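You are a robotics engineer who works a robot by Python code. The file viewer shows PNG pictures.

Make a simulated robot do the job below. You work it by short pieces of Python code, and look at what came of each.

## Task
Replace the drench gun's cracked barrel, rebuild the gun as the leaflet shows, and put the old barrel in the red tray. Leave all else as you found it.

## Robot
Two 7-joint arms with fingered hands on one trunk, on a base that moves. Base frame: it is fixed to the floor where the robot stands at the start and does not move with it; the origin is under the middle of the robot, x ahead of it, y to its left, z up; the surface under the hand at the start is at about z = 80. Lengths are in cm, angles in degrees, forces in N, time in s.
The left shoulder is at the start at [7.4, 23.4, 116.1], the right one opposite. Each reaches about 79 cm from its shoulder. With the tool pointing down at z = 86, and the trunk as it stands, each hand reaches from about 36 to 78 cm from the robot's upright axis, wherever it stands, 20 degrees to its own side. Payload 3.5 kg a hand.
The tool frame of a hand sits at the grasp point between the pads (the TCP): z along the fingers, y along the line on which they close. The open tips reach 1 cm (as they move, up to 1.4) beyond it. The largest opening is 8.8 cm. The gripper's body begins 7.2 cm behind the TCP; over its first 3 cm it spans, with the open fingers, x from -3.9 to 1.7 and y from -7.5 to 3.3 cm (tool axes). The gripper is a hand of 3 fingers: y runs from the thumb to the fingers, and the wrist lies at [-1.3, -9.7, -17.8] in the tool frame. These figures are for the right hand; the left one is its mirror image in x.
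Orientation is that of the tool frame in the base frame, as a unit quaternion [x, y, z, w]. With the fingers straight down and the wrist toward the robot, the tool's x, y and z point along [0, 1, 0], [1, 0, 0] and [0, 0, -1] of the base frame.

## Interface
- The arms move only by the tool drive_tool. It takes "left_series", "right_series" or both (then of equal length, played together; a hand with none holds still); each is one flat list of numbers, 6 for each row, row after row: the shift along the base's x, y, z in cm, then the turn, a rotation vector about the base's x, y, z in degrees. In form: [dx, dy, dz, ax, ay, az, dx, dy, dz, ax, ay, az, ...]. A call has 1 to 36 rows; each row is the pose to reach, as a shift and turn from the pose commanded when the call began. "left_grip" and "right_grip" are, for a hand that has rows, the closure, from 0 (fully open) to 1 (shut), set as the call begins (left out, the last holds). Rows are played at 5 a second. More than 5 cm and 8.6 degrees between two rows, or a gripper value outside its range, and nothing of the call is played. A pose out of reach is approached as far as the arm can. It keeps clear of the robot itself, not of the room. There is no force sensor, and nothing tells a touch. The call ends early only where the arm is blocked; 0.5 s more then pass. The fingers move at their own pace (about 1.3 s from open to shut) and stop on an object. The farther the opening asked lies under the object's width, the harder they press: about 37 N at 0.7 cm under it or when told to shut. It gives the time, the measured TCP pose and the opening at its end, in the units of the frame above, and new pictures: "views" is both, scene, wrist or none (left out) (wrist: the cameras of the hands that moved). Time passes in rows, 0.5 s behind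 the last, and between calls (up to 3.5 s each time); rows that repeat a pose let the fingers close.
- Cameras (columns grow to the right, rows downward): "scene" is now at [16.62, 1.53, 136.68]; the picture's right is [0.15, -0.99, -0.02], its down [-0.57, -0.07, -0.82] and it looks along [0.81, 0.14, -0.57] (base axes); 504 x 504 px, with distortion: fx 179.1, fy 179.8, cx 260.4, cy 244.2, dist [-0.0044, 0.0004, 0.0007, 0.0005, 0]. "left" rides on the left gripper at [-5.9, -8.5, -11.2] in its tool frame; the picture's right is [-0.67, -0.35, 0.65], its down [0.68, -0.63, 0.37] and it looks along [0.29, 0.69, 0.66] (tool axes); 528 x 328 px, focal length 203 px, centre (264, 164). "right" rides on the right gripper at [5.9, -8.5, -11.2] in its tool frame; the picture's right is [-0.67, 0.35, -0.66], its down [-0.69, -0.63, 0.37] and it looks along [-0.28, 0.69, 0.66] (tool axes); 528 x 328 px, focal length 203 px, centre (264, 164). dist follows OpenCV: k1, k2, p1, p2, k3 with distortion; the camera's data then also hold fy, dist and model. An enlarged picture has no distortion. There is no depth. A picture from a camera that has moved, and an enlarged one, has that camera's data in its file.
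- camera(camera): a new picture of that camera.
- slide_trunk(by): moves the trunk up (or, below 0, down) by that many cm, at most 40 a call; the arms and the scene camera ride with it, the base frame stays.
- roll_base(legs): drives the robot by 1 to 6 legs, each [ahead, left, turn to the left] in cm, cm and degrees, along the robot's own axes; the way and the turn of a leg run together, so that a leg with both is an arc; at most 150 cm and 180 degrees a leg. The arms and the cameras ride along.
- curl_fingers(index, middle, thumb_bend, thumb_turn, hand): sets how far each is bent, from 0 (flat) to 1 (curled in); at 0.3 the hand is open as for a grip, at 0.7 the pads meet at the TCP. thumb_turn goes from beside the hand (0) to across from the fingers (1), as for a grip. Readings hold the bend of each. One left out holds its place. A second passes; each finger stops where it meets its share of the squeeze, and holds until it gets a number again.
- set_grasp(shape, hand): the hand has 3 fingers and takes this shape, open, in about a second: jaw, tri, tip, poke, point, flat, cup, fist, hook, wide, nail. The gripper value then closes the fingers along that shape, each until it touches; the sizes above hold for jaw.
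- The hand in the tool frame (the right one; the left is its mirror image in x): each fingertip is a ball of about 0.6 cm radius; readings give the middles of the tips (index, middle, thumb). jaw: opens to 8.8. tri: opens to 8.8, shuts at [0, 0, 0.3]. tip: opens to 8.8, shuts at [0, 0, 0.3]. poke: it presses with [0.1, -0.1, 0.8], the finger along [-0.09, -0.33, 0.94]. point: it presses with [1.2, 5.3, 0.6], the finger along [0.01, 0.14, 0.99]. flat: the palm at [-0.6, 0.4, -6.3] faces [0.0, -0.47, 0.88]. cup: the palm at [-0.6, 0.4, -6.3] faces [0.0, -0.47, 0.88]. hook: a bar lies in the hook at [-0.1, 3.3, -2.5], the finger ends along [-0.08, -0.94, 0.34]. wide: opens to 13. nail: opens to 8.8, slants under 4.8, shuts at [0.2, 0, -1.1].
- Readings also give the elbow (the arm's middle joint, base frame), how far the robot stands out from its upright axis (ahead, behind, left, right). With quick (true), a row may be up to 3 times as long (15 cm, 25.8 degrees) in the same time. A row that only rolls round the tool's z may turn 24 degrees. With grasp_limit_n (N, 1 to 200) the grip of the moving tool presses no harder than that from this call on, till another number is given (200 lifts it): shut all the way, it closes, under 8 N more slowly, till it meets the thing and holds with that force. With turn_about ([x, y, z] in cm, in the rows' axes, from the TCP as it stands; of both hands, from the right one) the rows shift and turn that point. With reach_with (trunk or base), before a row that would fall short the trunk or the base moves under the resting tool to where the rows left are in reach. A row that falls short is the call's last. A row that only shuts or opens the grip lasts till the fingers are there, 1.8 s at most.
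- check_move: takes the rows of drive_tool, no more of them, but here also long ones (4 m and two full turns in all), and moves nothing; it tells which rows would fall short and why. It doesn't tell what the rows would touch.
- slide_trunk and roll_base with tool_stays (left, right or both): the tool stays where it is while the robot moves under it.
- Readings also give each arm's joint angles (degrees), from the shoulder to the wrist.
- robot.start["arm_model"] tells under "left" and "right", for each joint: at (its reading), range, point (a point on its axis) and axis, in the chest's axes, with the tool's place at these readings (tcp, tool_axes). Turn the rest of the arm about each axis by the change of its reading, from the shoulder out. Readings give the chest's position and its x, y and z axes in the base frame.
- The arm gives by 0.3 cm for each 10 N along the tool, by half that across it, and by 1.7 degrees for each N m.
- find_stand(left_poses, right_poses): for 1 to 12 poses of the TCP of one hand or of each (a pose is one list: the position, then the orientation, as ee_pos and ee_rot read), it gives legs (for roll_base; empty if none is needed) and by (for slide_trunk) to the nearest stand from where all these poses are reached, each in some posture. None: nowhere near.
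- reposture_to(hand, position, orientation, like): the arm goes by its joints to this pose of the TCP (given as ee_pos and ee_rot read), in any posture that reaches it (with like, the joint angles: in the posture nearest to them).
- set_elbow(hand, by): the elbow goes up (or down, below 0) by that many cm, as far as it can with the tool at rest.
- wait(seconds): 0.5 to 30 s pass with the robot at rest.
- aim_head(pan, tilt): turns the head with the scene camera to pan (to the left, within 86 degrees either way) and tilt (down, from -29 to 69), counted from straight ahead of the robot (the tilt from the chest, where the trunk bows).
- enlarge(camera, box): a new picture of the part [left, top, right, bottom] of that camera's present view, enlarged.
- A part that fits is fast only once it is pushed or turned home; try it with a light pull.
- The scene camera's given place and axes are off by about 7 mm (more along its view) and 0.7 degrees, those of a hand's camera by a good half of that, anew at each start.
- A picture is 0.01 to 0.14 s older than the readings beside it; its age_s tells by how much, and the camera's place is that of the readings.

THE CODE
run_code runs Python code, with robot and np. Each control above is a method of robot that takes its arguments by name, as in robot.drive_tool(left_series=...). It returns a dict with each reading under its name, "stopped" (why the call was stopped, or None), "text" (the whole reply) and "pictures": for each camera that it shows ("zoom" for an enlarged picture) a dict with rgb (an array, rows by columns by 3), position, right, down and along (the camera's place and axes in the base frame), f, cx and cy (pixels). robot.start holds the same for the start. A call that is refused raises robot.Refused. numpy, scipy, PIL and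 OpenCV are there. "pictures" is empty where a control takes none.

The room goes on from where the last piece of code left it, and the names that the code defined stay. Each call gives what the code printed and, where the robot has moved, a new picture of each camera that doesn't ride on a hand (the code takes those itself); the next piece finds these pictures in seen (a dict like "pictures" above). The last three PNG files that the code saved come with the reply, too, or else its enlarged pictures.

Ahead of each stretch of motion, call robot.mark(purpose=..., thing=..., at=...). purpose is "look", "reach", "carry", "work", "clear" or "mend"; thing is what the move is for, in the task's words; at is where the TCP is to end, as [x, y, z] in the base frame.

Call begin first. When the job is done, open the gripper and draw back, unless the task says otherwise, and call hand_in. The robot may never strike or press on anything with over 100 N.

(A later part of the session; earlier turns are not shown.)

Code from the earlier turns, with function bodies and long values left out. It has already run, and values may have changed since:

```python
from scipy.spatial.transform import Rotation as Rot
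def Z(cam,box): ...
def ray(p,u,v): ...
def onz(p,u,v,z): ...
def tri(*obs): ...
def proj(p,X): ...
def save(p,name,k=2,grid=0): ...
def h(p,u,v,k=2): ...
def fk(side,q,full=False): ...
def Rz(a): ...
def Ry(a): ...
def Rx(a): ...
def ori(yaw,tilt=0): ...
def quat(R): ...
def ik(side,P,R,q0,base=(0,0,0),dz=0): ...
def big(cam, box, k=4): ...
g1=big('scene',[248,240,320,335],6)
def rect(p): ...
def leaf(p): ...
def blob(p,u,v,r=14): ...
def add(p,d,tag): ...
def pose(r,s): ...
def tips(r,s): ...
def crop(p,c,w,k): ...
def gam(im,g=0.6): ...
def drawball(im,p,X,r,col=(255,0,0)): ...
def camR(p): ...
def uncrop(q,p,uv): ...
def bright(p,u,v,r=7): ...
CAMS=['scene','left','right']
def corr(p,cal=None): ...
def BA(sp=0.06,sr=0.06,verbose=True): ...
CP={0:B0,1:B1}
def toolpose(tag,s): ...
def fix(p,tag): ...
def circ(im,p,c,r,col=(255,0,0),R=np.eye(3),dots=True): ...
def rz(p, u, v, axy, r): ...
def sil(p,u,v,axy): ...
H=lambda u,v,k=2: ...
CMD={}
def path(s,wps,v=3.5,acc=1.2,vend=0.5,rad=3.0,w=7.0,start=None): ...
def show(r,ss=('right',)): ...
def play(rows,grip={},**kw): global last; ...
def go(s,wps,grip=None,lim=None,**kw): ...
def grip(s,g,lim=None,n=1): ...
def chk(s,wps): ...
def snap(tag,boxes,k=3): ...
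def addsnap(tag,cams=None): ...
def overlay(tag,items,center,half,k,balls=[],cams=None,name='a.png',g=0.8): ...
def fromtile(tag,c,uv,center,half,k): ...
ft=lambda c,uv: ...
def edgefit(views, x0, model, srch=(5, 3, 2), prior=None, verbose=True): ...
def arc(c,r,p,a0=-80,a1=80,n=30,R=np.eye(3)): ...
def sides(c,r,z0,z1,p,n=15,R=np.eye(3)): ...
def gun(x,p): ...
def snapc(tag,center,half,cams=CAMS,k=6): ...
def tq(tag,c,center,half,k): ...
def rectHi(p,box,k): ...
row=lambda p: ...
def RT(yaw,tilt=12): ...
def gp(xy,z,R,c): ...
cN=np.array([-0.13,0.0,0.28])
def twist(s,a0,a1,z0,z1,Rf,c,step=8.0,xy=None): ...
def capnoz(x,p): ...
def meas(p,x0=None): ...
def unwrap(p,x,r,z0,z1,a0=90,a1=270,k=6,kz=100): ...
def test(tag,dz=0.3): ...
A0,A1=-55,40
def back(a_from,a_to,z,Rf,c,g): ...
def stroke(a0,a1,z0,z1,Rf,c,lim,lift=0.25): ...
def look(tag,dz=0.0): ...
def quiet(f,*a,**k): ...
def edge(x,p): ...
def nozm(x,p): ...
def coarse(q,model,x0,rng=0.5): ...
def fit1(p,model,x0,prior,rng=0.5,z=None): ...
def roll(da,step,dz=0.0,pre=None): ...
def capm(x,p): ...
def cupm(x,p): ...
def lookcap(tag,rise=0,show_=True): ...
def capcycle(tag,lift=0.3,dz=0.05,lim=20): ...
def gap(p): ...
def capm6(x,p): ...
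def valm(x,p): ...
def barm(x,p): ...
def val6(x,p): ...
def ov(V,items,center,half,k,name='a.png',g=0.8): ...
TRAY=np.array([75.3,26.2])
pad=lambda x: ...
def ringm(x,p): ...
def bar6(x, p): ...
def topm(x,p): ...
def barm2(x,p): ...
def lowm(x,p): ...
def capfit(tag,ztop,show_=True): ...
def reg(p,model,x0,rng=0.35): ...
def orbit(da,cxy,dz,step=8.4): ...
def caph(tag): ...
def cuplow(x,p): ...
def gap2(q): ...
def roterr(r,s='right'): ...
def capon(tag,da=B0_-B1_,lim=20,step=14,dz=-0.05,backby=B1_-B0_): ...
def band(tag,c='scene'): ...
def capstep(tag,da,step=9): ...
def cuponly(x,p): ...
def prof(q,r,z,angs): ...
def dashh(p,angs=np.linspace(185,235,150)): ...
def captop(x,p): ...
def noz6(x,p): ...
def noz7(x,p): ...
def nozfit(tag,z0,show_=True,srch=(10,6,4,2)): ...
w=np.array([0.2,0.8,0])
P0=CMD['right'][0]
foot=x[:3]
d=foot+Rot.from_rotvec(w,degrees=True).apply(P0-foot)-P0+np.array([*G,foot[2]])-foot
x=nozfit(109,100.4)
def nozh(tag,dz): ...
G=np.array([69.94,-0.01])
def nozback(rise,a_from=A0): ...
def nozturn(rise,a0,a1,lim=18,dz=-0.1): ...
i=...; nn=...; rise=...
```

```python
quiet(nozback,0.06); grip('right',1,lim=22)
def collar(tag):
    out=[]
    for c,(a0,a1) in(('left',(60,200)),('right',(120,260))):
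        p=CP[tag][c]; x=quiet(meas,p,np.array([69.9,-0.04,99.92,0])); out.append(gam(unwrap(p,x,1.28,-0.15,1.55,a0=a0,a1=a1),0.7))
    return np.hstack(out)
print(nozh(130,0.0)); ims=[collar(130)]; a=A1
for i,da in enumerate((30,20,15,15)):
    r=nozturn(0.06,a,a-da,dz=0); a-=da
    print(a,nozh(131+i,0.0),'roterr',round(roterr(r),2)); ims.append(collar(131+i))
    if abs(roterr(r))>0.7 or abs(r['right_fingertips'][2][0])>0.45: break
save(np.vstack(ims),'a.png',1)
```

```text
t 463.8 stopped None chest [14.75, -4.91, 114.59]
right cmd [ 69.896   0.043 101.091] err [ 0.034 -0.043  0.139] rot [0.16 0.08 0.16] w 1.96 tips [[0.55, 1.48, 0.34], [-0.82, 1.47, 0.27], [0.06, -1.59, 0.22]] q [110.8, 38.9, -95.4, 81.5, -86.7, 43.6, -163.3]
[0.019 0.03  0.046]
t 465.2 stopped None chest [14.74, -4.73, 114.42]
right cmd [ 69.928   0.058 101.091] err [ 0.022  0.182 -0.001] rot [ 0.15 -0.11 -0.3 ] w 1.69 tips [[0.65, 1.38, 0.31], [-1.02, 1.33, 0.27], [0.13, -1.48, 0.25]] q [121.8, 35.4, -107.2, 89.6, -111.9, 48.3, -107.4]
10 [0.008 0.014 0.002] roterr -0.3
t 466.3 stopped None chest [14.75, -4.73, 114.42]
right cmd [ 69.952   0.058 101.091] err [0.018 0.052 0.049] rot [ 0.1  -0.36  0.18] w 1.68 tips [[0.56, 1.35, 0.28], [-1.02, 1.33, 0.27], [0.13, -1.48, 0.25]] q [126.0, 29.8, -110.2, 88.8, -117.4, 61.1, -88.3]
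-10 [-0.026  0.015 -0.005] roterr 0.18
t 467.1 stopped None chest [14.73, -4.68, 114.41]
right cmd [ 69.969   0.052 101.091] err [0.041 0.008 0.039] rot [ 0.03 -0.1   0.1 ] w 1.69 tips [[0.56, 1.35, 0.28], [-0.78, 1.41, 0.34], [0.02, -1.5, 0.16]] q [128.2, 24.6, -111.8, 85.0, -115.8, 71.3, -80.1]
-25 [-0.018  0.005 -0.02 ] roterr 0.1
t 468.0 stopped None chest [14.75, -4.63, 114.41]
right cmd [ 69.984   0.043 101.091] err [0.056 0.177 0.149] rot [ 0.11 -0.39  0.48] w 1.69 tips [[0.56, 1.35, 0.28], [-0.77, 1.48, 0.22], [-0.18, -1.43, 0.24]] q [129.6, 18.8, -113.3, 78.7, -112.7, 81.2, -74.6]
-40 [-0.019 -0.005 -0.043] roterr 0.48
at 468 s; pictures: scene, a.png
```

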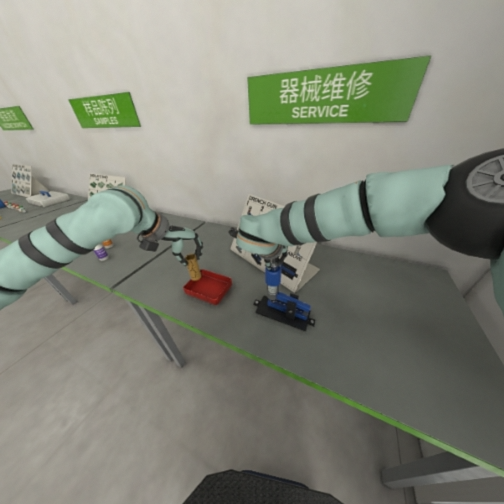

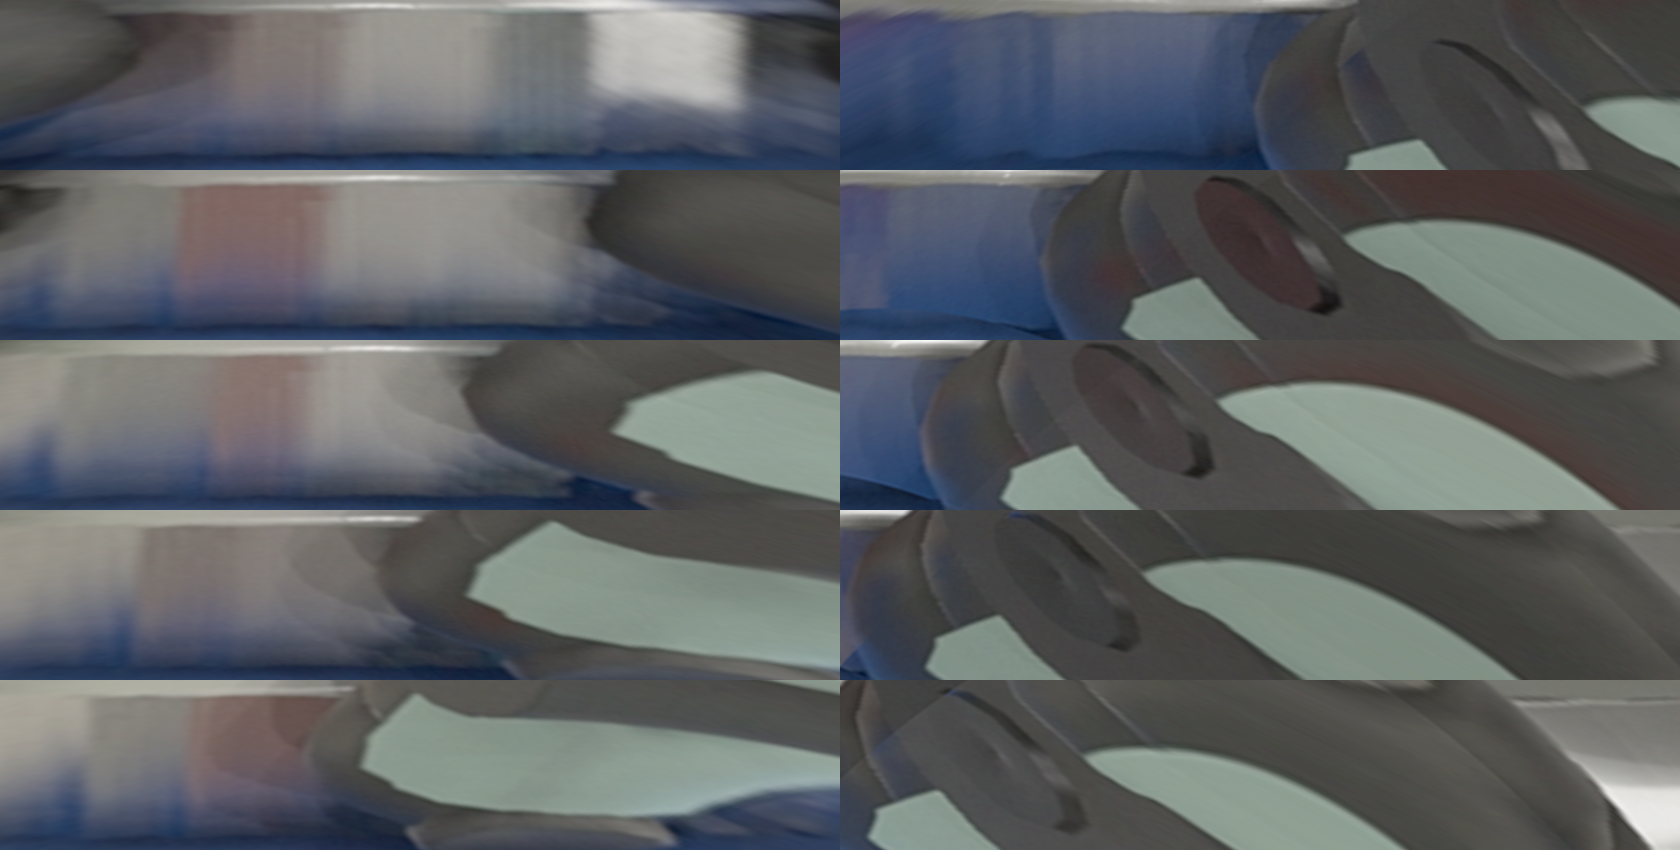

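```python
r=nozturn(0.06,a,a-14,dz=0); a-=14
print(a,nozh(135,0.0),'roterr',round(roterr(r),2))
def collar2(tag):
    out=[]
    for c,(a0,a1) in(('left',(50,130)),('right',(40,140)),('scene',(150,240))):
        p=CP[tag][c]; x=quiet(meas,p,np.array([69.9,-0.04,99.92,0])); out.append(gam(unwrap(p,x,1.28,-0.15,1.55,a0=a0,a1=a1),0.7))
    return np.hstack(out)
save(np.vstack([collar2(t) for t in(133,134,135)]),'a.png',1)
```

```text
t 468.9 stopped None chest [14.72, -4.67, 114.41]
right cmd [ 69.996   0.031 101.091] err [0.154 0.169 0.049] rot [-0.29 -0.06  0.3 ] w 1.65 tips [[0.58, 1.18, 0.31], [-0.84, 1.44, 0.36], [-0.18, -1.43, 0.24]] q [129.9, 12.9, -115.0, 69.9, -108.6, 91.1, -72.4]
-54 [-0.011 -0.005 -0.045] roterr 0.3
at 469 s; pictures: scene, a.png
```

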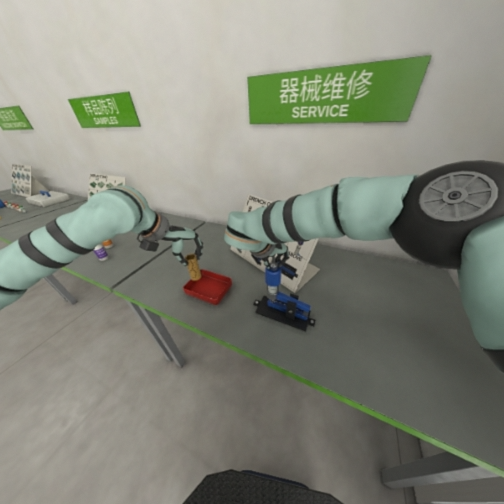

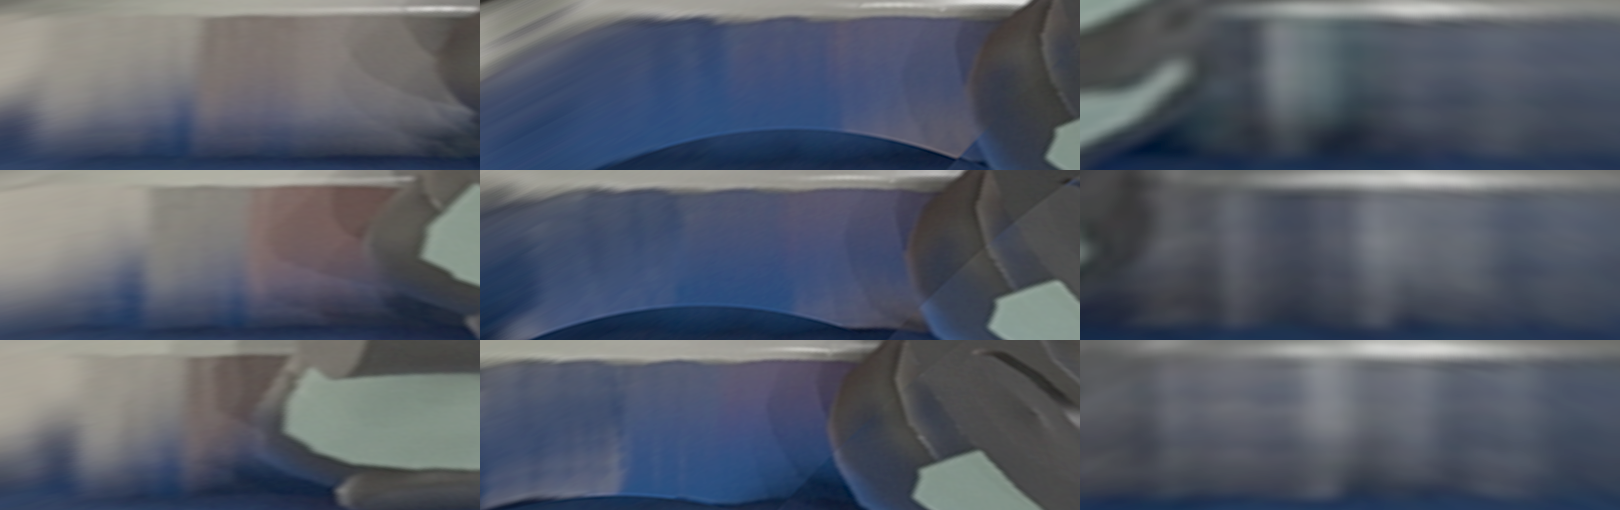

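```python
z=100.79; rows=twist('right',a,20,z,z,RT,cN,step=8.2)
r=play({'right':np.vstack([np.zeros((2,6)),rows])},{'right':0.58}); a=20
grip('right',1,lim=24); print(nozh(136,0.0))
def collar2(tag):
    out=[]
    for c,(a0,a1) in(('left',(50,170)),('right',(70,210))):
        p=CP[tag][c]; x=quiet(meas,p,np.array([69.9,-0.04,99.92,0])); out.append(gam(unwrap(p,x,1.28,-0.15,1.3,a0=a0,a1=a1),0.7))
    return np.hstack(out)
for i,da in enumerate((14,12)):
    r=nozturn(0.06,a,a-da,dz=0); a-=da
    print(a,nozh(137+i,0.0),'roterr',round(roterr(r),2))
save(np.vstack([collar2(t) for t in(135,136,137,138)]),'a.png',1)
```

```text
t 473.0 stopped None chest [14.74, -4.83, 114.39]
right cmd [ 69.916   0.055 101.091] err [0.094 0.115 0.079] rot [ 0.22 -0.12  0.2 ] w 3.77 tips [[0.48, 2.39, 0.31], [-0.86, 2.48, 0.36], [-0.08, -2.57, 0.16]] q [118.9, 37.4, -104.7, 87.9, -104.3, 43.3, -123.2]
t 474.7 stopped None chest [14.78, -4.86, 114.39]
right cmd [ 69.916   0.055 101.091] err [-0.086 -0.075  0.099] rot [ 0.21 -0.09 -0.11] w 1.65 tips [[0.65, 1.42, 0.31], [-0.94, 1.45, 0.31], [-0.03, -1.49, 0.2]] q [119.0, 37.3, -104.8, 88.0, -104.6, 43.3, -122.7]
[ 0.009  0.016 -0.016]
t 475.7 stopped None chest [14.87, -4.82, 114.44]
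right cmd [ 69.933   0.059 101.091] err [-0.053  0.071  0.099] rot [ 0.2  -0.01  0.36] w 1.5 tips [[0.71, 1.33, 0.29], [-0.93, 1.4, 0.44], [-0.43, -1.51, 0.23]] q [122.7, 34.5, -107.9, 89.7, -113.3, 50.4, -103.3]
6 [ 0.003 -0.004 -0.012] roterr 0.36
t 476.8 stopped None chest [14.91, -4.78, 114.43]
right cmd [ 69.947   0.059 101.091] err [-0.007 -0.049 -0.141] rot [-0.05  0.04  0.22] w 1.53 tips [[1.1, 1.14, 0.28], [-0.95, 1.42, 0.34], [0.24, -1.51, 0.18]] q [125.3, 31.2, -109.8, 89.4, -116.7, 58.3, -91.6]
-6 [-0.036 -0.012 -0.001] roterr 0.22
at 477 s; pictures: scene, a.png
```

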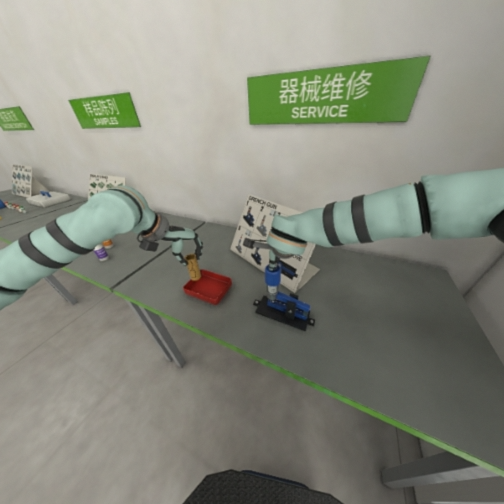

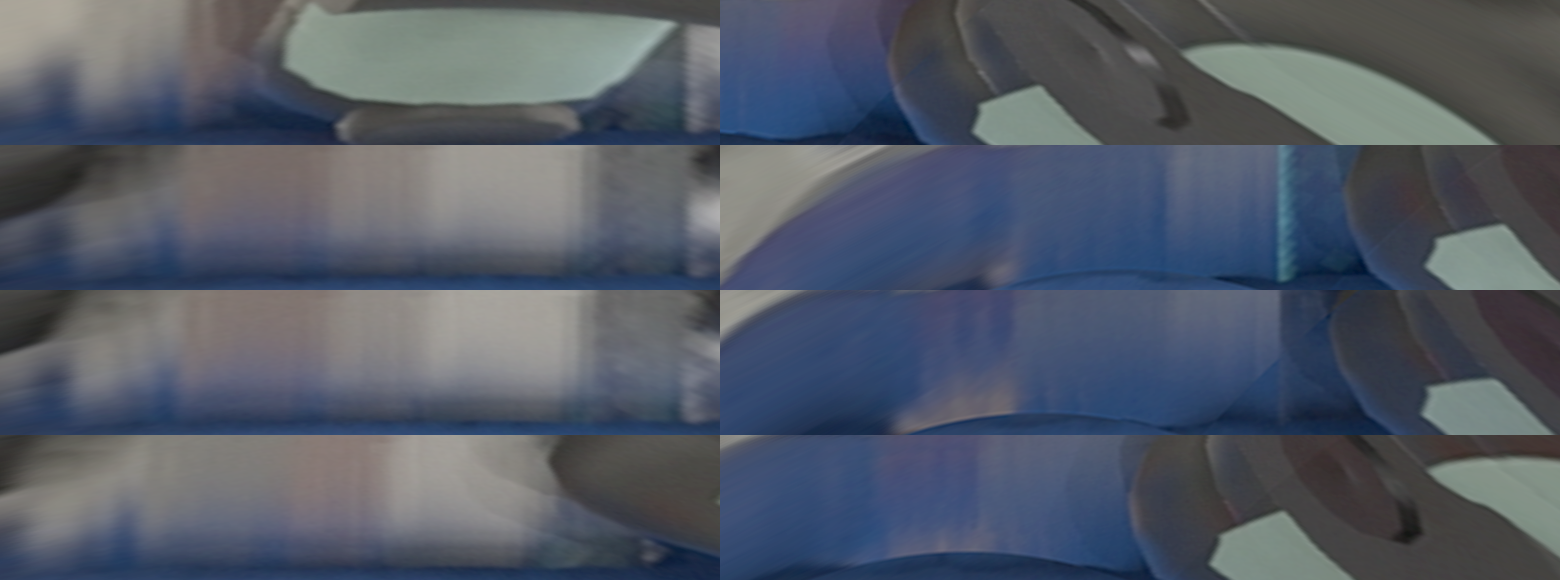

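```python
rows=twist('right',a,22,z,z,RT,cN,step=8.2)
r=play({'right':np.vstack([np.zeros((3,6)),rows])},{'right':0.58}); a=22
grip('right',1,lim=30); print(nozh(139,0.0))
for i,da in enumerate((16,12)):
    r=nozturn(0.06,a,a-da,dz=0); a-=da
    print(a,nozh(140+i,0.0),'roterr',round(roterr(r),2))
save(np.vstack([collar2(t) for t in(138,139,140,141)]),'a.png',1)
save(gam(np.vstack([band(106)[1],band(141)[1]]),0.6),'b.png',1)
```

```text
t 479.8 stopped None chest [14.85, -4.87, 114.43]
right cmd [ 69.914   0.054 101.091] err [-0.024 -0.024  0.139] rot [ 0.11 -0.16 -0.04] w 3.81 tips [[0.48, 2.41, 0.33], [-0.88, 2.52, 0.28], [-0.01, -2.49, 0.22]] q [118.4, 37.7, -104.2, 87.7, -103.1, 42.8, -126.2]
t 481.7 stopped None chest [14.9, -4.87, 114.43]
right cmd [ 69.914   0.054 101.091] err [ 0.006 -0.054  0.149] rot [ 0.19 -0.21 -0.14] w 1.73 tips [[0.33, 1.5, 0.29], [-0.94, 1.43, 0.34], [-0.05, -1.46, 0.19]] q [118.4, 37.6, -104.2, 87.6, -103.3, 42.7, -125.9]
[-0.005 -0.014 -0.012]
t 482.8 stopped None chest [14.85, -4.87, 114.43]
right cmd [ 69.933   0.059 101.091] err [-0.053 -0.069  0.139] rot [-0.13 -0.14 -0.06] w 1.5 tips [[0.79, 1.43, 0.29], [-0.94, 1.43, 0.34], [-0.31, -1.43, 0.07]] q [122.8, 34.3, -108.0, 89.7, -113.6, 50.8, -103.0]
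6 [ 0.011 -0.006  0.022] roterr -0.06
t 483.8 stopped None chest [14.84, -4.79, 114.43]
right cmd [ 69.947   0.059 101.091] err [-0.037  0.001  0.059] rot [-0.23 -0.29  0.34] w 1.48 tips [[0.7, 1.38, 0.26], [-0.86, 1.52, 0.45], [-0.64, -1.4, 0.04]] q [125.4, 31.0, -109.8, 89.3, -116.9, 58.4, -91.7]
-6 [-0.018  0.001  0.002] roterr 0.34
at 484 s; pictures: scene, a.png, b.png
```

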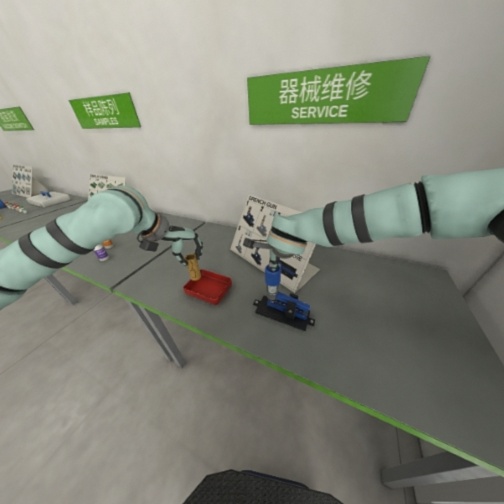

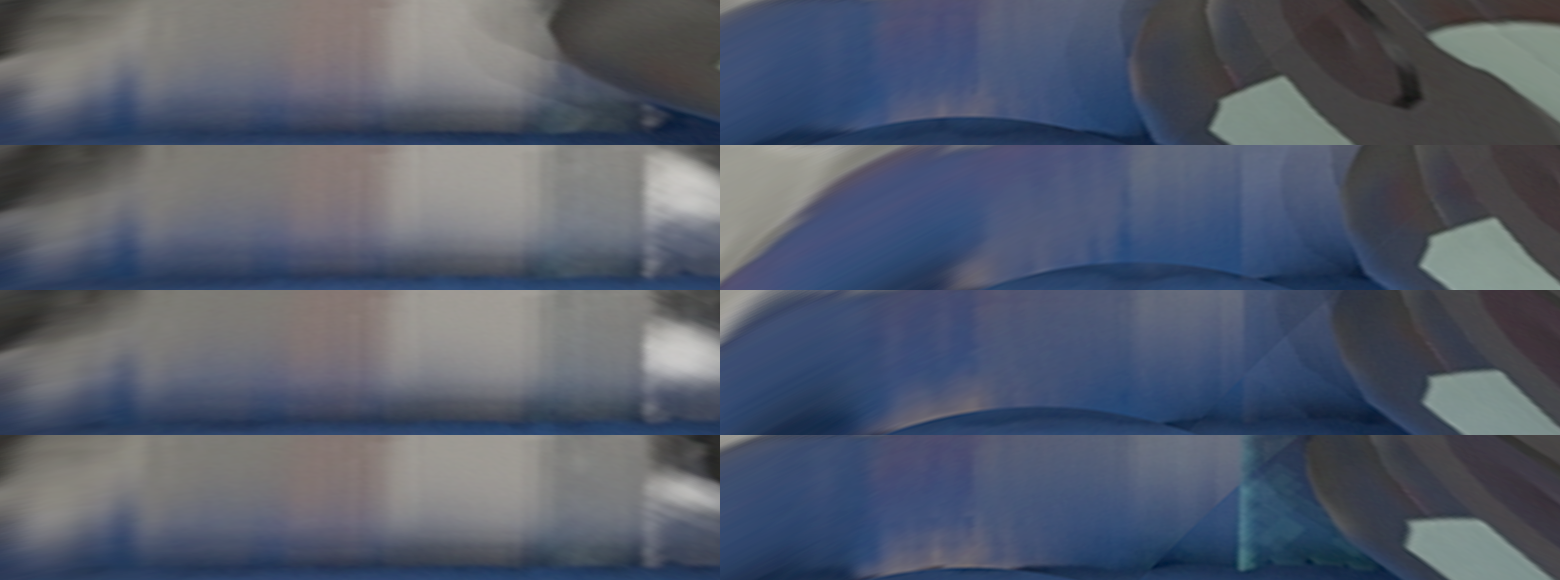

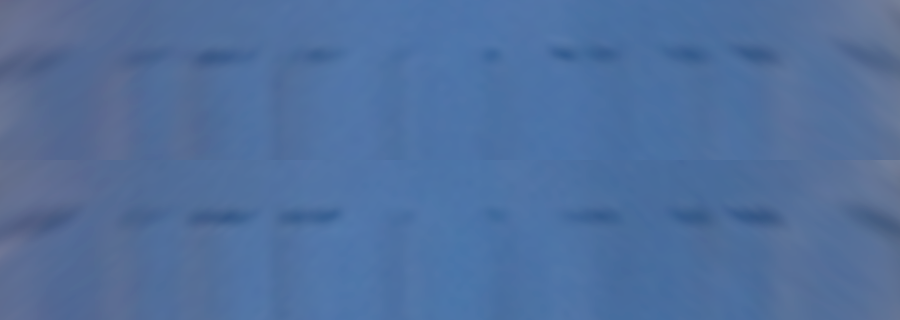

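```python
r=play({'right':twist('right',a,a+10,z,z+0.35,RT,cN,step=6)}); a+=10
print(nozh(142,0.0))
robot.mark(purpose='clear',thing='nozzle',at=[66,-22,108])
r=play({'right':[[0,0,-0.2,0,0,0],[0,0,-0.2,0,0,0],[0,0,-0.2,0,0,0]]},{'right':0.45})
print(nozh(143,0.0))
save(np.vstack([collar2(t) for t in(141,142,143)]),'a.png',1)
chk('left',[((*TRAY,92),ori(-10)),((*TRAY,87.2),ori(-10))])
snapc(144,[*TRAY,82],11,cams=['scene']); 
P,R=pose(last,'left'); snapc(145,P-[0,0,3],6,cams=['scene','left'])
for c in('scene','left'): xo=fit1(CP[145][c],bar6,[*(P+R@[0.12,0,0])[:2],P[2]-6.8,0,0],[.2,.2,.2,4,4],rng=0.6); print(xo[:3]-P)
q=corr(CP[144]['scene']); im=q['rgb'].copy()
for z_ in(80.3,83.4): circ(im,q,[*TRAY,z_],1.46,(0,255,0))
save(im,'b.png',2)
```

```text
t 484.8 stopped None chest [14.97, -4.9, 114.27]
right cmd [ 69.935   0.059 101.441] err [ 0.035 -0.149 -0.231] rot [-0.38 -0.25  0.54] w 1.49 tips [[0.29, 1.44, 0.28], [-0.81, 1.44, 0.29], [-0.15, -1.52, 0.18]] q [123.4, 34.0, -108.3, 90.0, -114.5, 51.9, -101.3]
[ 0.019  0.018 -0.014]
t 485.8 stopped None chest [14.68, -4.81, 114.43]
right cmd [ 69.935   0.059 101.241] err [-0.045 -0.079 -0.051] rot [-0.13 -0.27  0.05] w 3.65 tips [[0.27, 2.51, 0.28], [-0.82, 2.39, 0.28], [-0.09, -2.47, 0.18]] q [123.5, 33.9, -108.3, 89.9, -114.6, 52.2, -100.8]
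[-0.003  0.009  0.02 ]
every row is in reach
left fingertips at the last pose, as now bent (base frame): [[76.6, 25.4, 87.0], [77.0, 26.7, 87.0], [73.4, 26.4, 87.1]]
fit [64.28  22.313 98.861  1.094  0.164] n 179 med 0.43
[-0.1    0.283 -6.689]
fit [64.134 22.404 98.922  1.06  -0.058] n 134 med 0.38
[-0.246  0.374 -6.628]
at 486 s; pictures: scene, a.png, b.png
```

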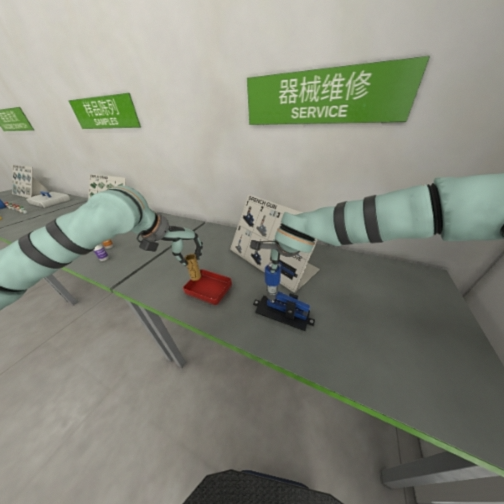

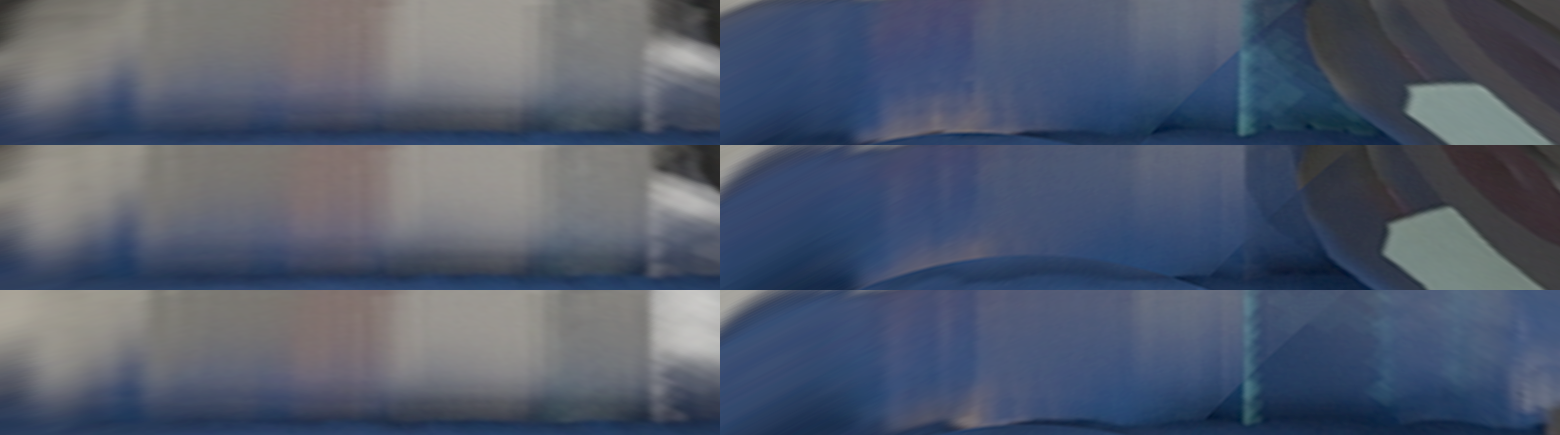

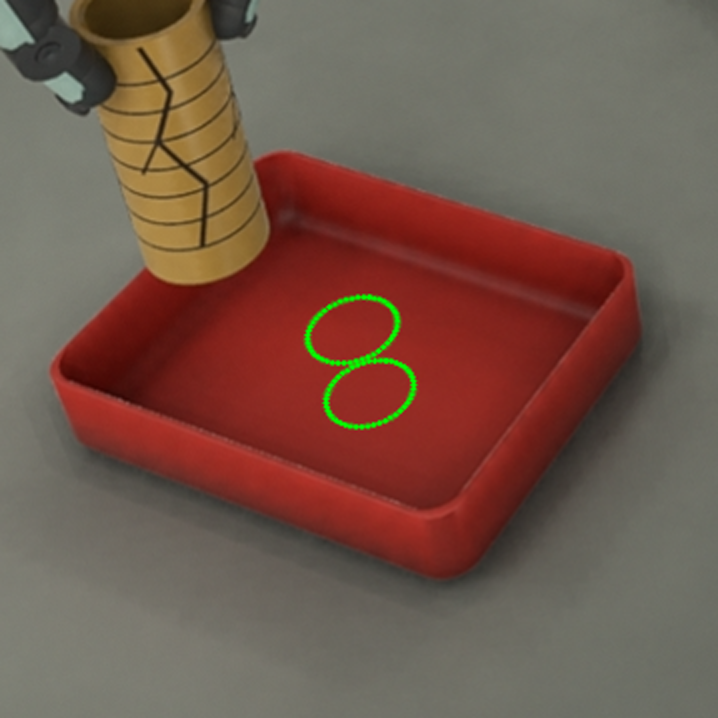

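```python
Pc,Rc=CMD['right']; Pl,Rl=CMD['left']; PT_=np.array([75.3,26.4,86.75])
rr=path('right',[(Pc+[0.2,-2.5,3],Rc),(Pc+[0,-8,5],Rc),((62,-22,107),ori(0))],rad=3,acc=1.0)
rl=path('left',[(PT_+[-1,-0.4,11],ori(-12)),(PT_+[0,0,5],ori(-10)),(PT_+[0,0,0.9],ori(-10))],rad=3,acc=1.0)
robot.mark(purpose='carry',thing='old barrel to the red tray (left hand); the right hand draws back',at=list(PT_))
r=play({'right':rr,'left':rl})
r=go('left',[(PT_,ori(-10))],v=0.35,vend=0.22)
snapc(146,[*TRAY,84],9,cams=['scene','left']); overlay(146,[],[*TRAY,83],9,330)
```

```text
t 488.6 stopped None chest [14.83, -4.93, 114.18]
right cmd [ 62. -22. 107.] err [-0.02 -0.05  0.08] rot [ 0.24 -0.08  0.  ] w 4.93 tips [[0.51, 2.96, 0.34], [-0.96, 3.04, 0.3], [0.0, -3.06, 0.29]] q [141.6, 71.1, -122.3, 123.2, -116.6, 62.4, -114.8]
left cmd [75.3  26.4  87.65] err [-0.03 -0.07  0.1 ] rot [-0.24  0.1   0.02] w 2.1 tips [[-0.57, 1.55, 0.43], [0.87, 1.74, 0.32], [0.03, -1.72, 0.15]] q [52.6, 58.7, -37.7, 84.3, 77.1, -69.6, 40.5]
t 489.5 stopped None chest [14.62, -4.92, 114.18]
left cmd [75.3  26.4  86.75] err [-0.18 -0.04  0.46] rot [-0.01 -0.16  0.18] w 2.13 tips [[-0.56, 1.5, 0.42], [0.87, 1.74, 0.32], [0.03, -1.72, 0.15]] q [51.9, 58.3, -37.8, 83.8, 76.2, -68.5, 39.9]
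at 490 s; pictures: scene, a.png
```

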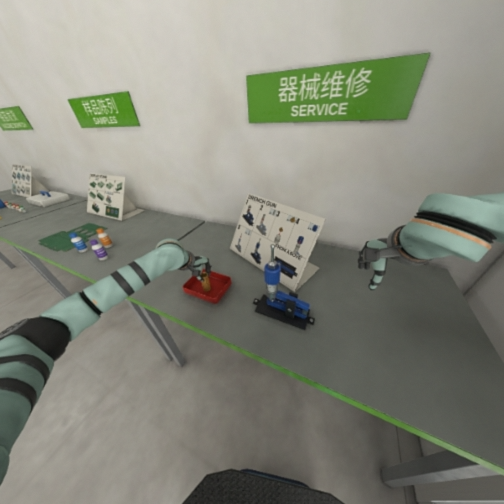

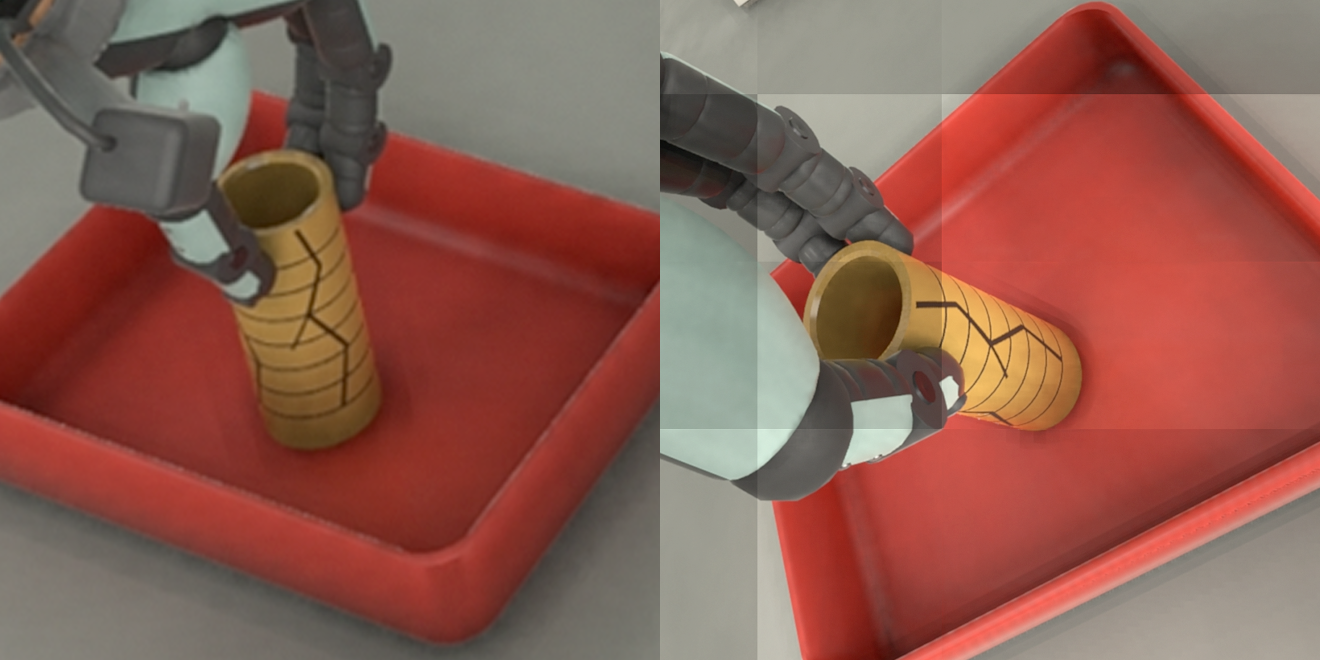

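```python
robot.mark(purpose='clear',thing='old barrel',at=[61,23,107])
r=play({'left':[[0,0,0.28,0,0,0]]*4},{'left':0.3})
Pl,Rl=CMD['left']
rl=path('left',[(Pl+[0,0,7],Rl),((61,23,107),ori(-10))],rad=3,acc=1.0)
r=play({'left':rl,'right':np.zeros((1,6))},{'left':0.0,'right':0.0})
f=big('scene',[170,185,420,350],5); save(f,'a.png',1)
g2=big('scene',[248,240,320,335],6); save(np.hstack([g1['rgb'],g2['rgb']]),'b.png',2)
print(dashh(g2),dashh(g1)); meas(g2); meas(g1)
```

```text
t 490.8 stopped None chest [14.76, -4.83, 114.06]
left cmd [75.3  26.4  87.03] err [-0.11  0.03  0.15] rot [-0.32  0.03  0.02] w 5.77 tips [[-0.5, 3.6, 0.24], [0.84, 3.59, 0.31], [0.03, -3.54, 0.23]] q [52.0, 58.4, -37.8, 83.9, 76.4, -68.7, 40.0]
t 493.5 stopped None chest [14.75, -4.96, 114.14]
left cmd [ 61.  23. 107.] err [-0.08 -0.06  0.16] rot [-0.25 -0.06  0.02] w 8.73 tips [[-0.48, 4.93, 0.17], [0.91, 4.93, 0.38], [-0.09, -4.91, 0.13]] q [62.0, 87.0, -30.8, 122.1, 106.1, -91.0, 70.3]
right cmd [ 62. -22. 107.] err [ 0.02 -0.05  0.09] rot [ 0.24 -0.08  0.  ] w 8.13 tips [[0.5, 4.87, 0.39], [-0.95, 4.89, 0.35], [0.02, -5.06, 0.09]] q [141.5, 71.0, -122.3, 123.1, -116.5, 62.4, -114.9]
[10.805  7.965] [10.84   8.035]
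fit [69.927 -0.026 99.928 -0.007] n 196 med 0.25
fit [69.882  0.034 99.919  0.009] n 197 med 0.25
at 495 s; pictures: scene, a.png, b.png
```

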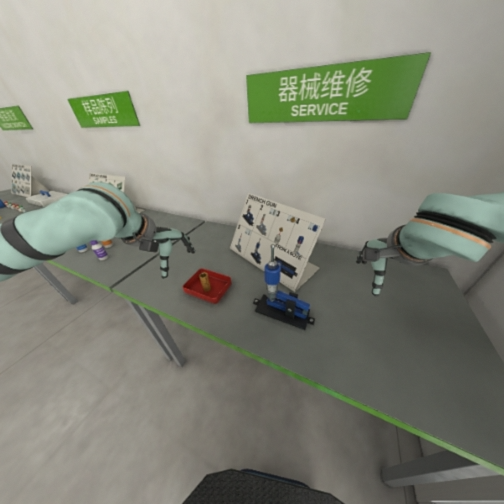

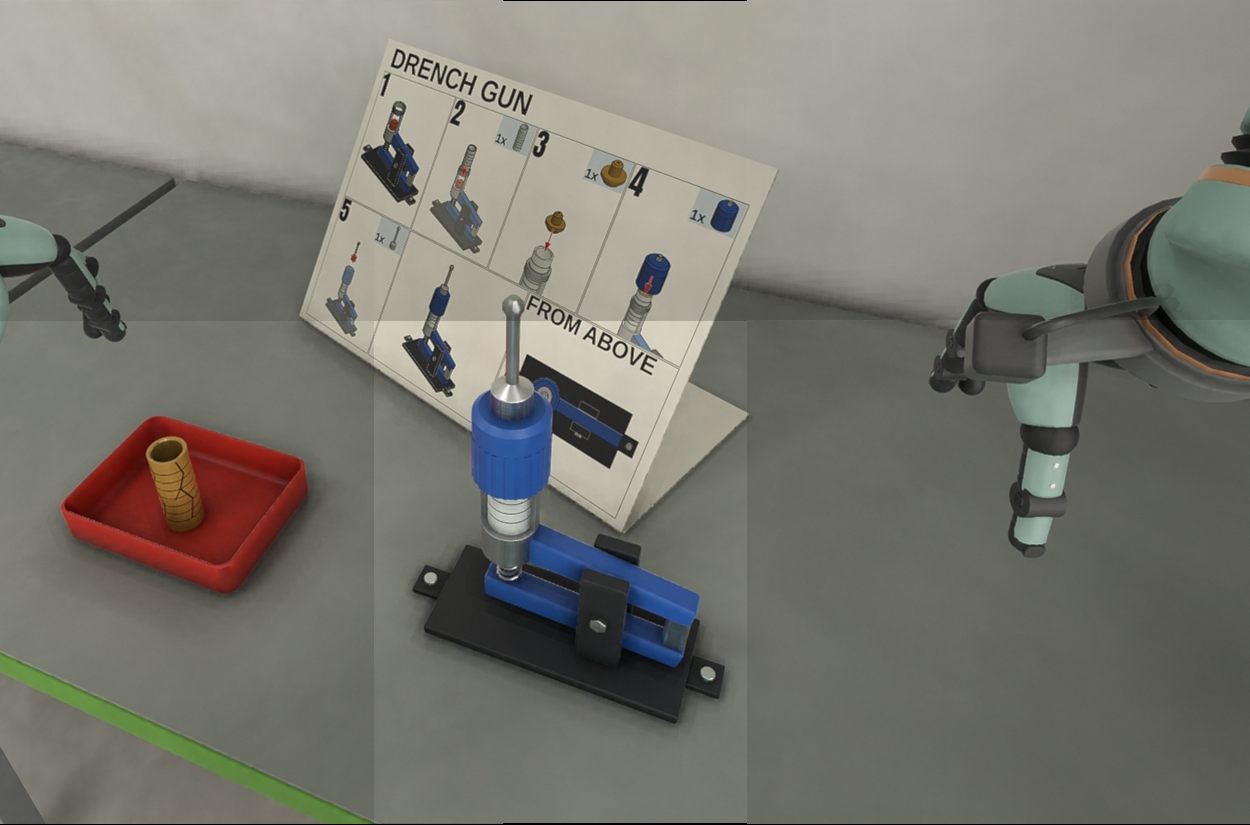

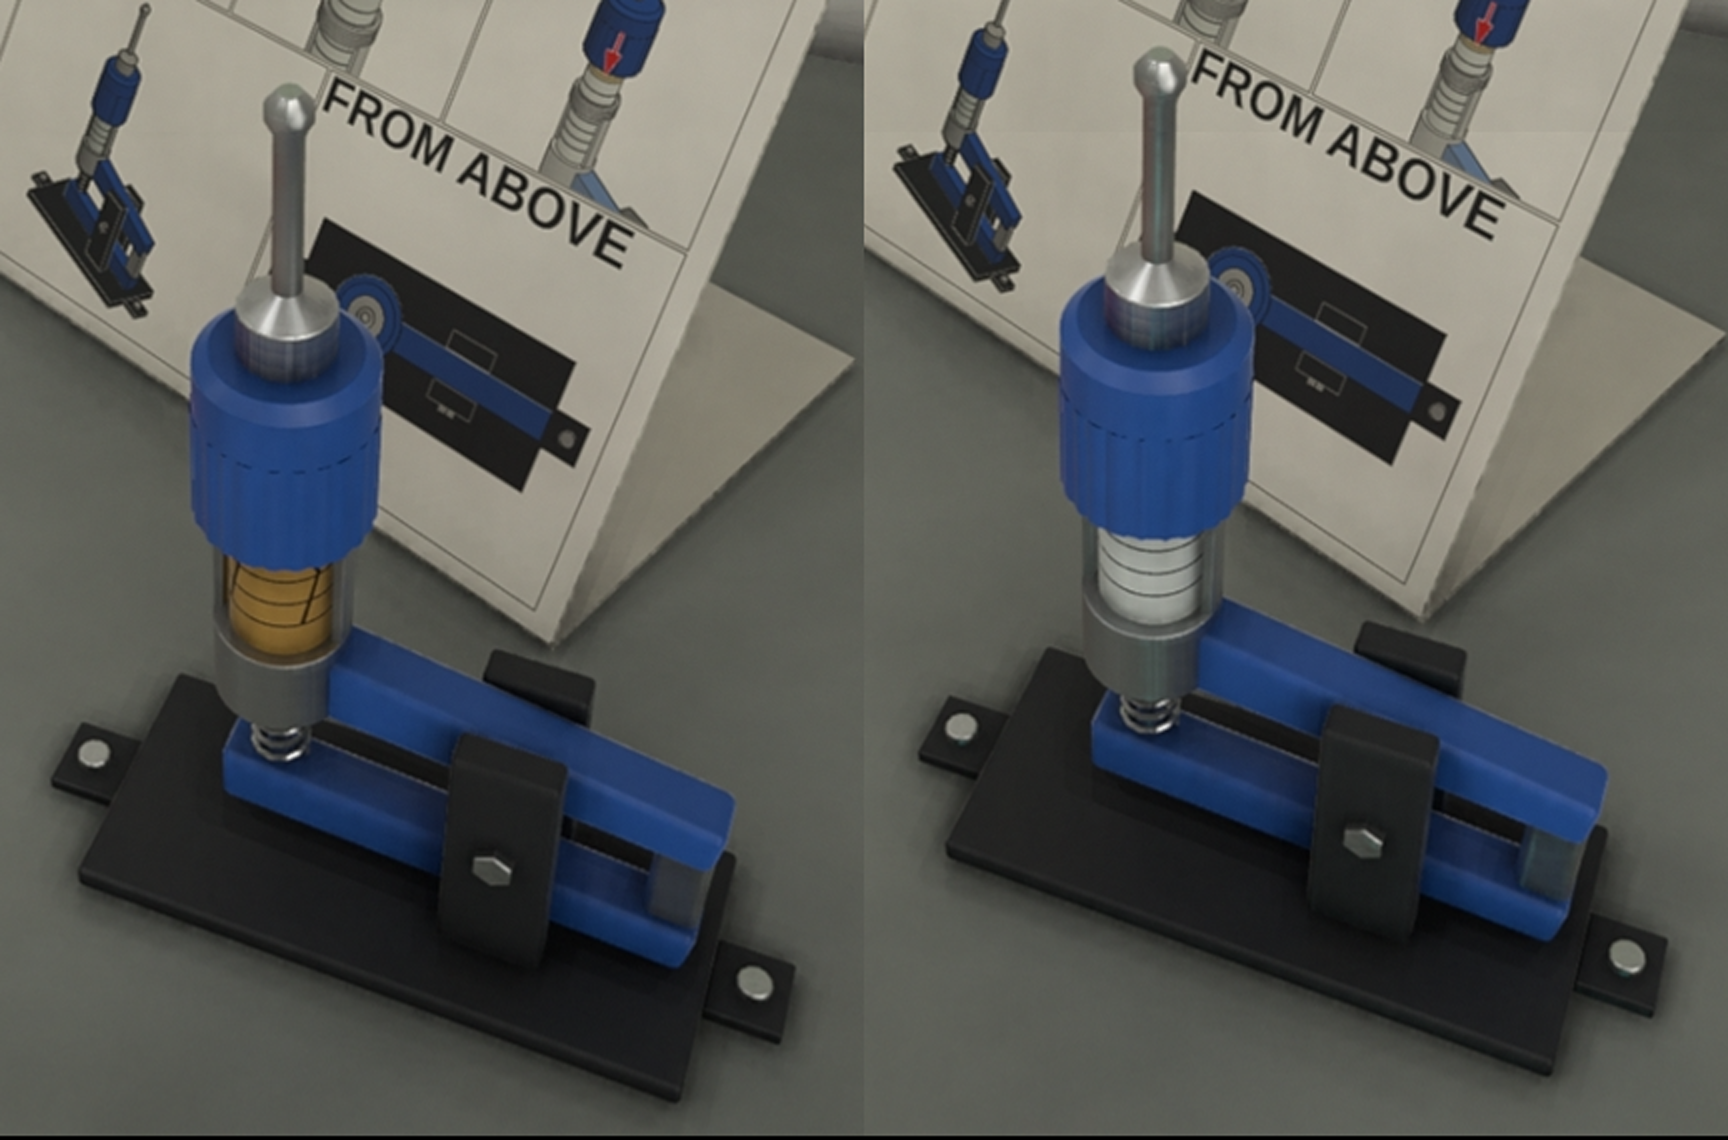

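Request:
hand_in()

```text
Handed in.
```

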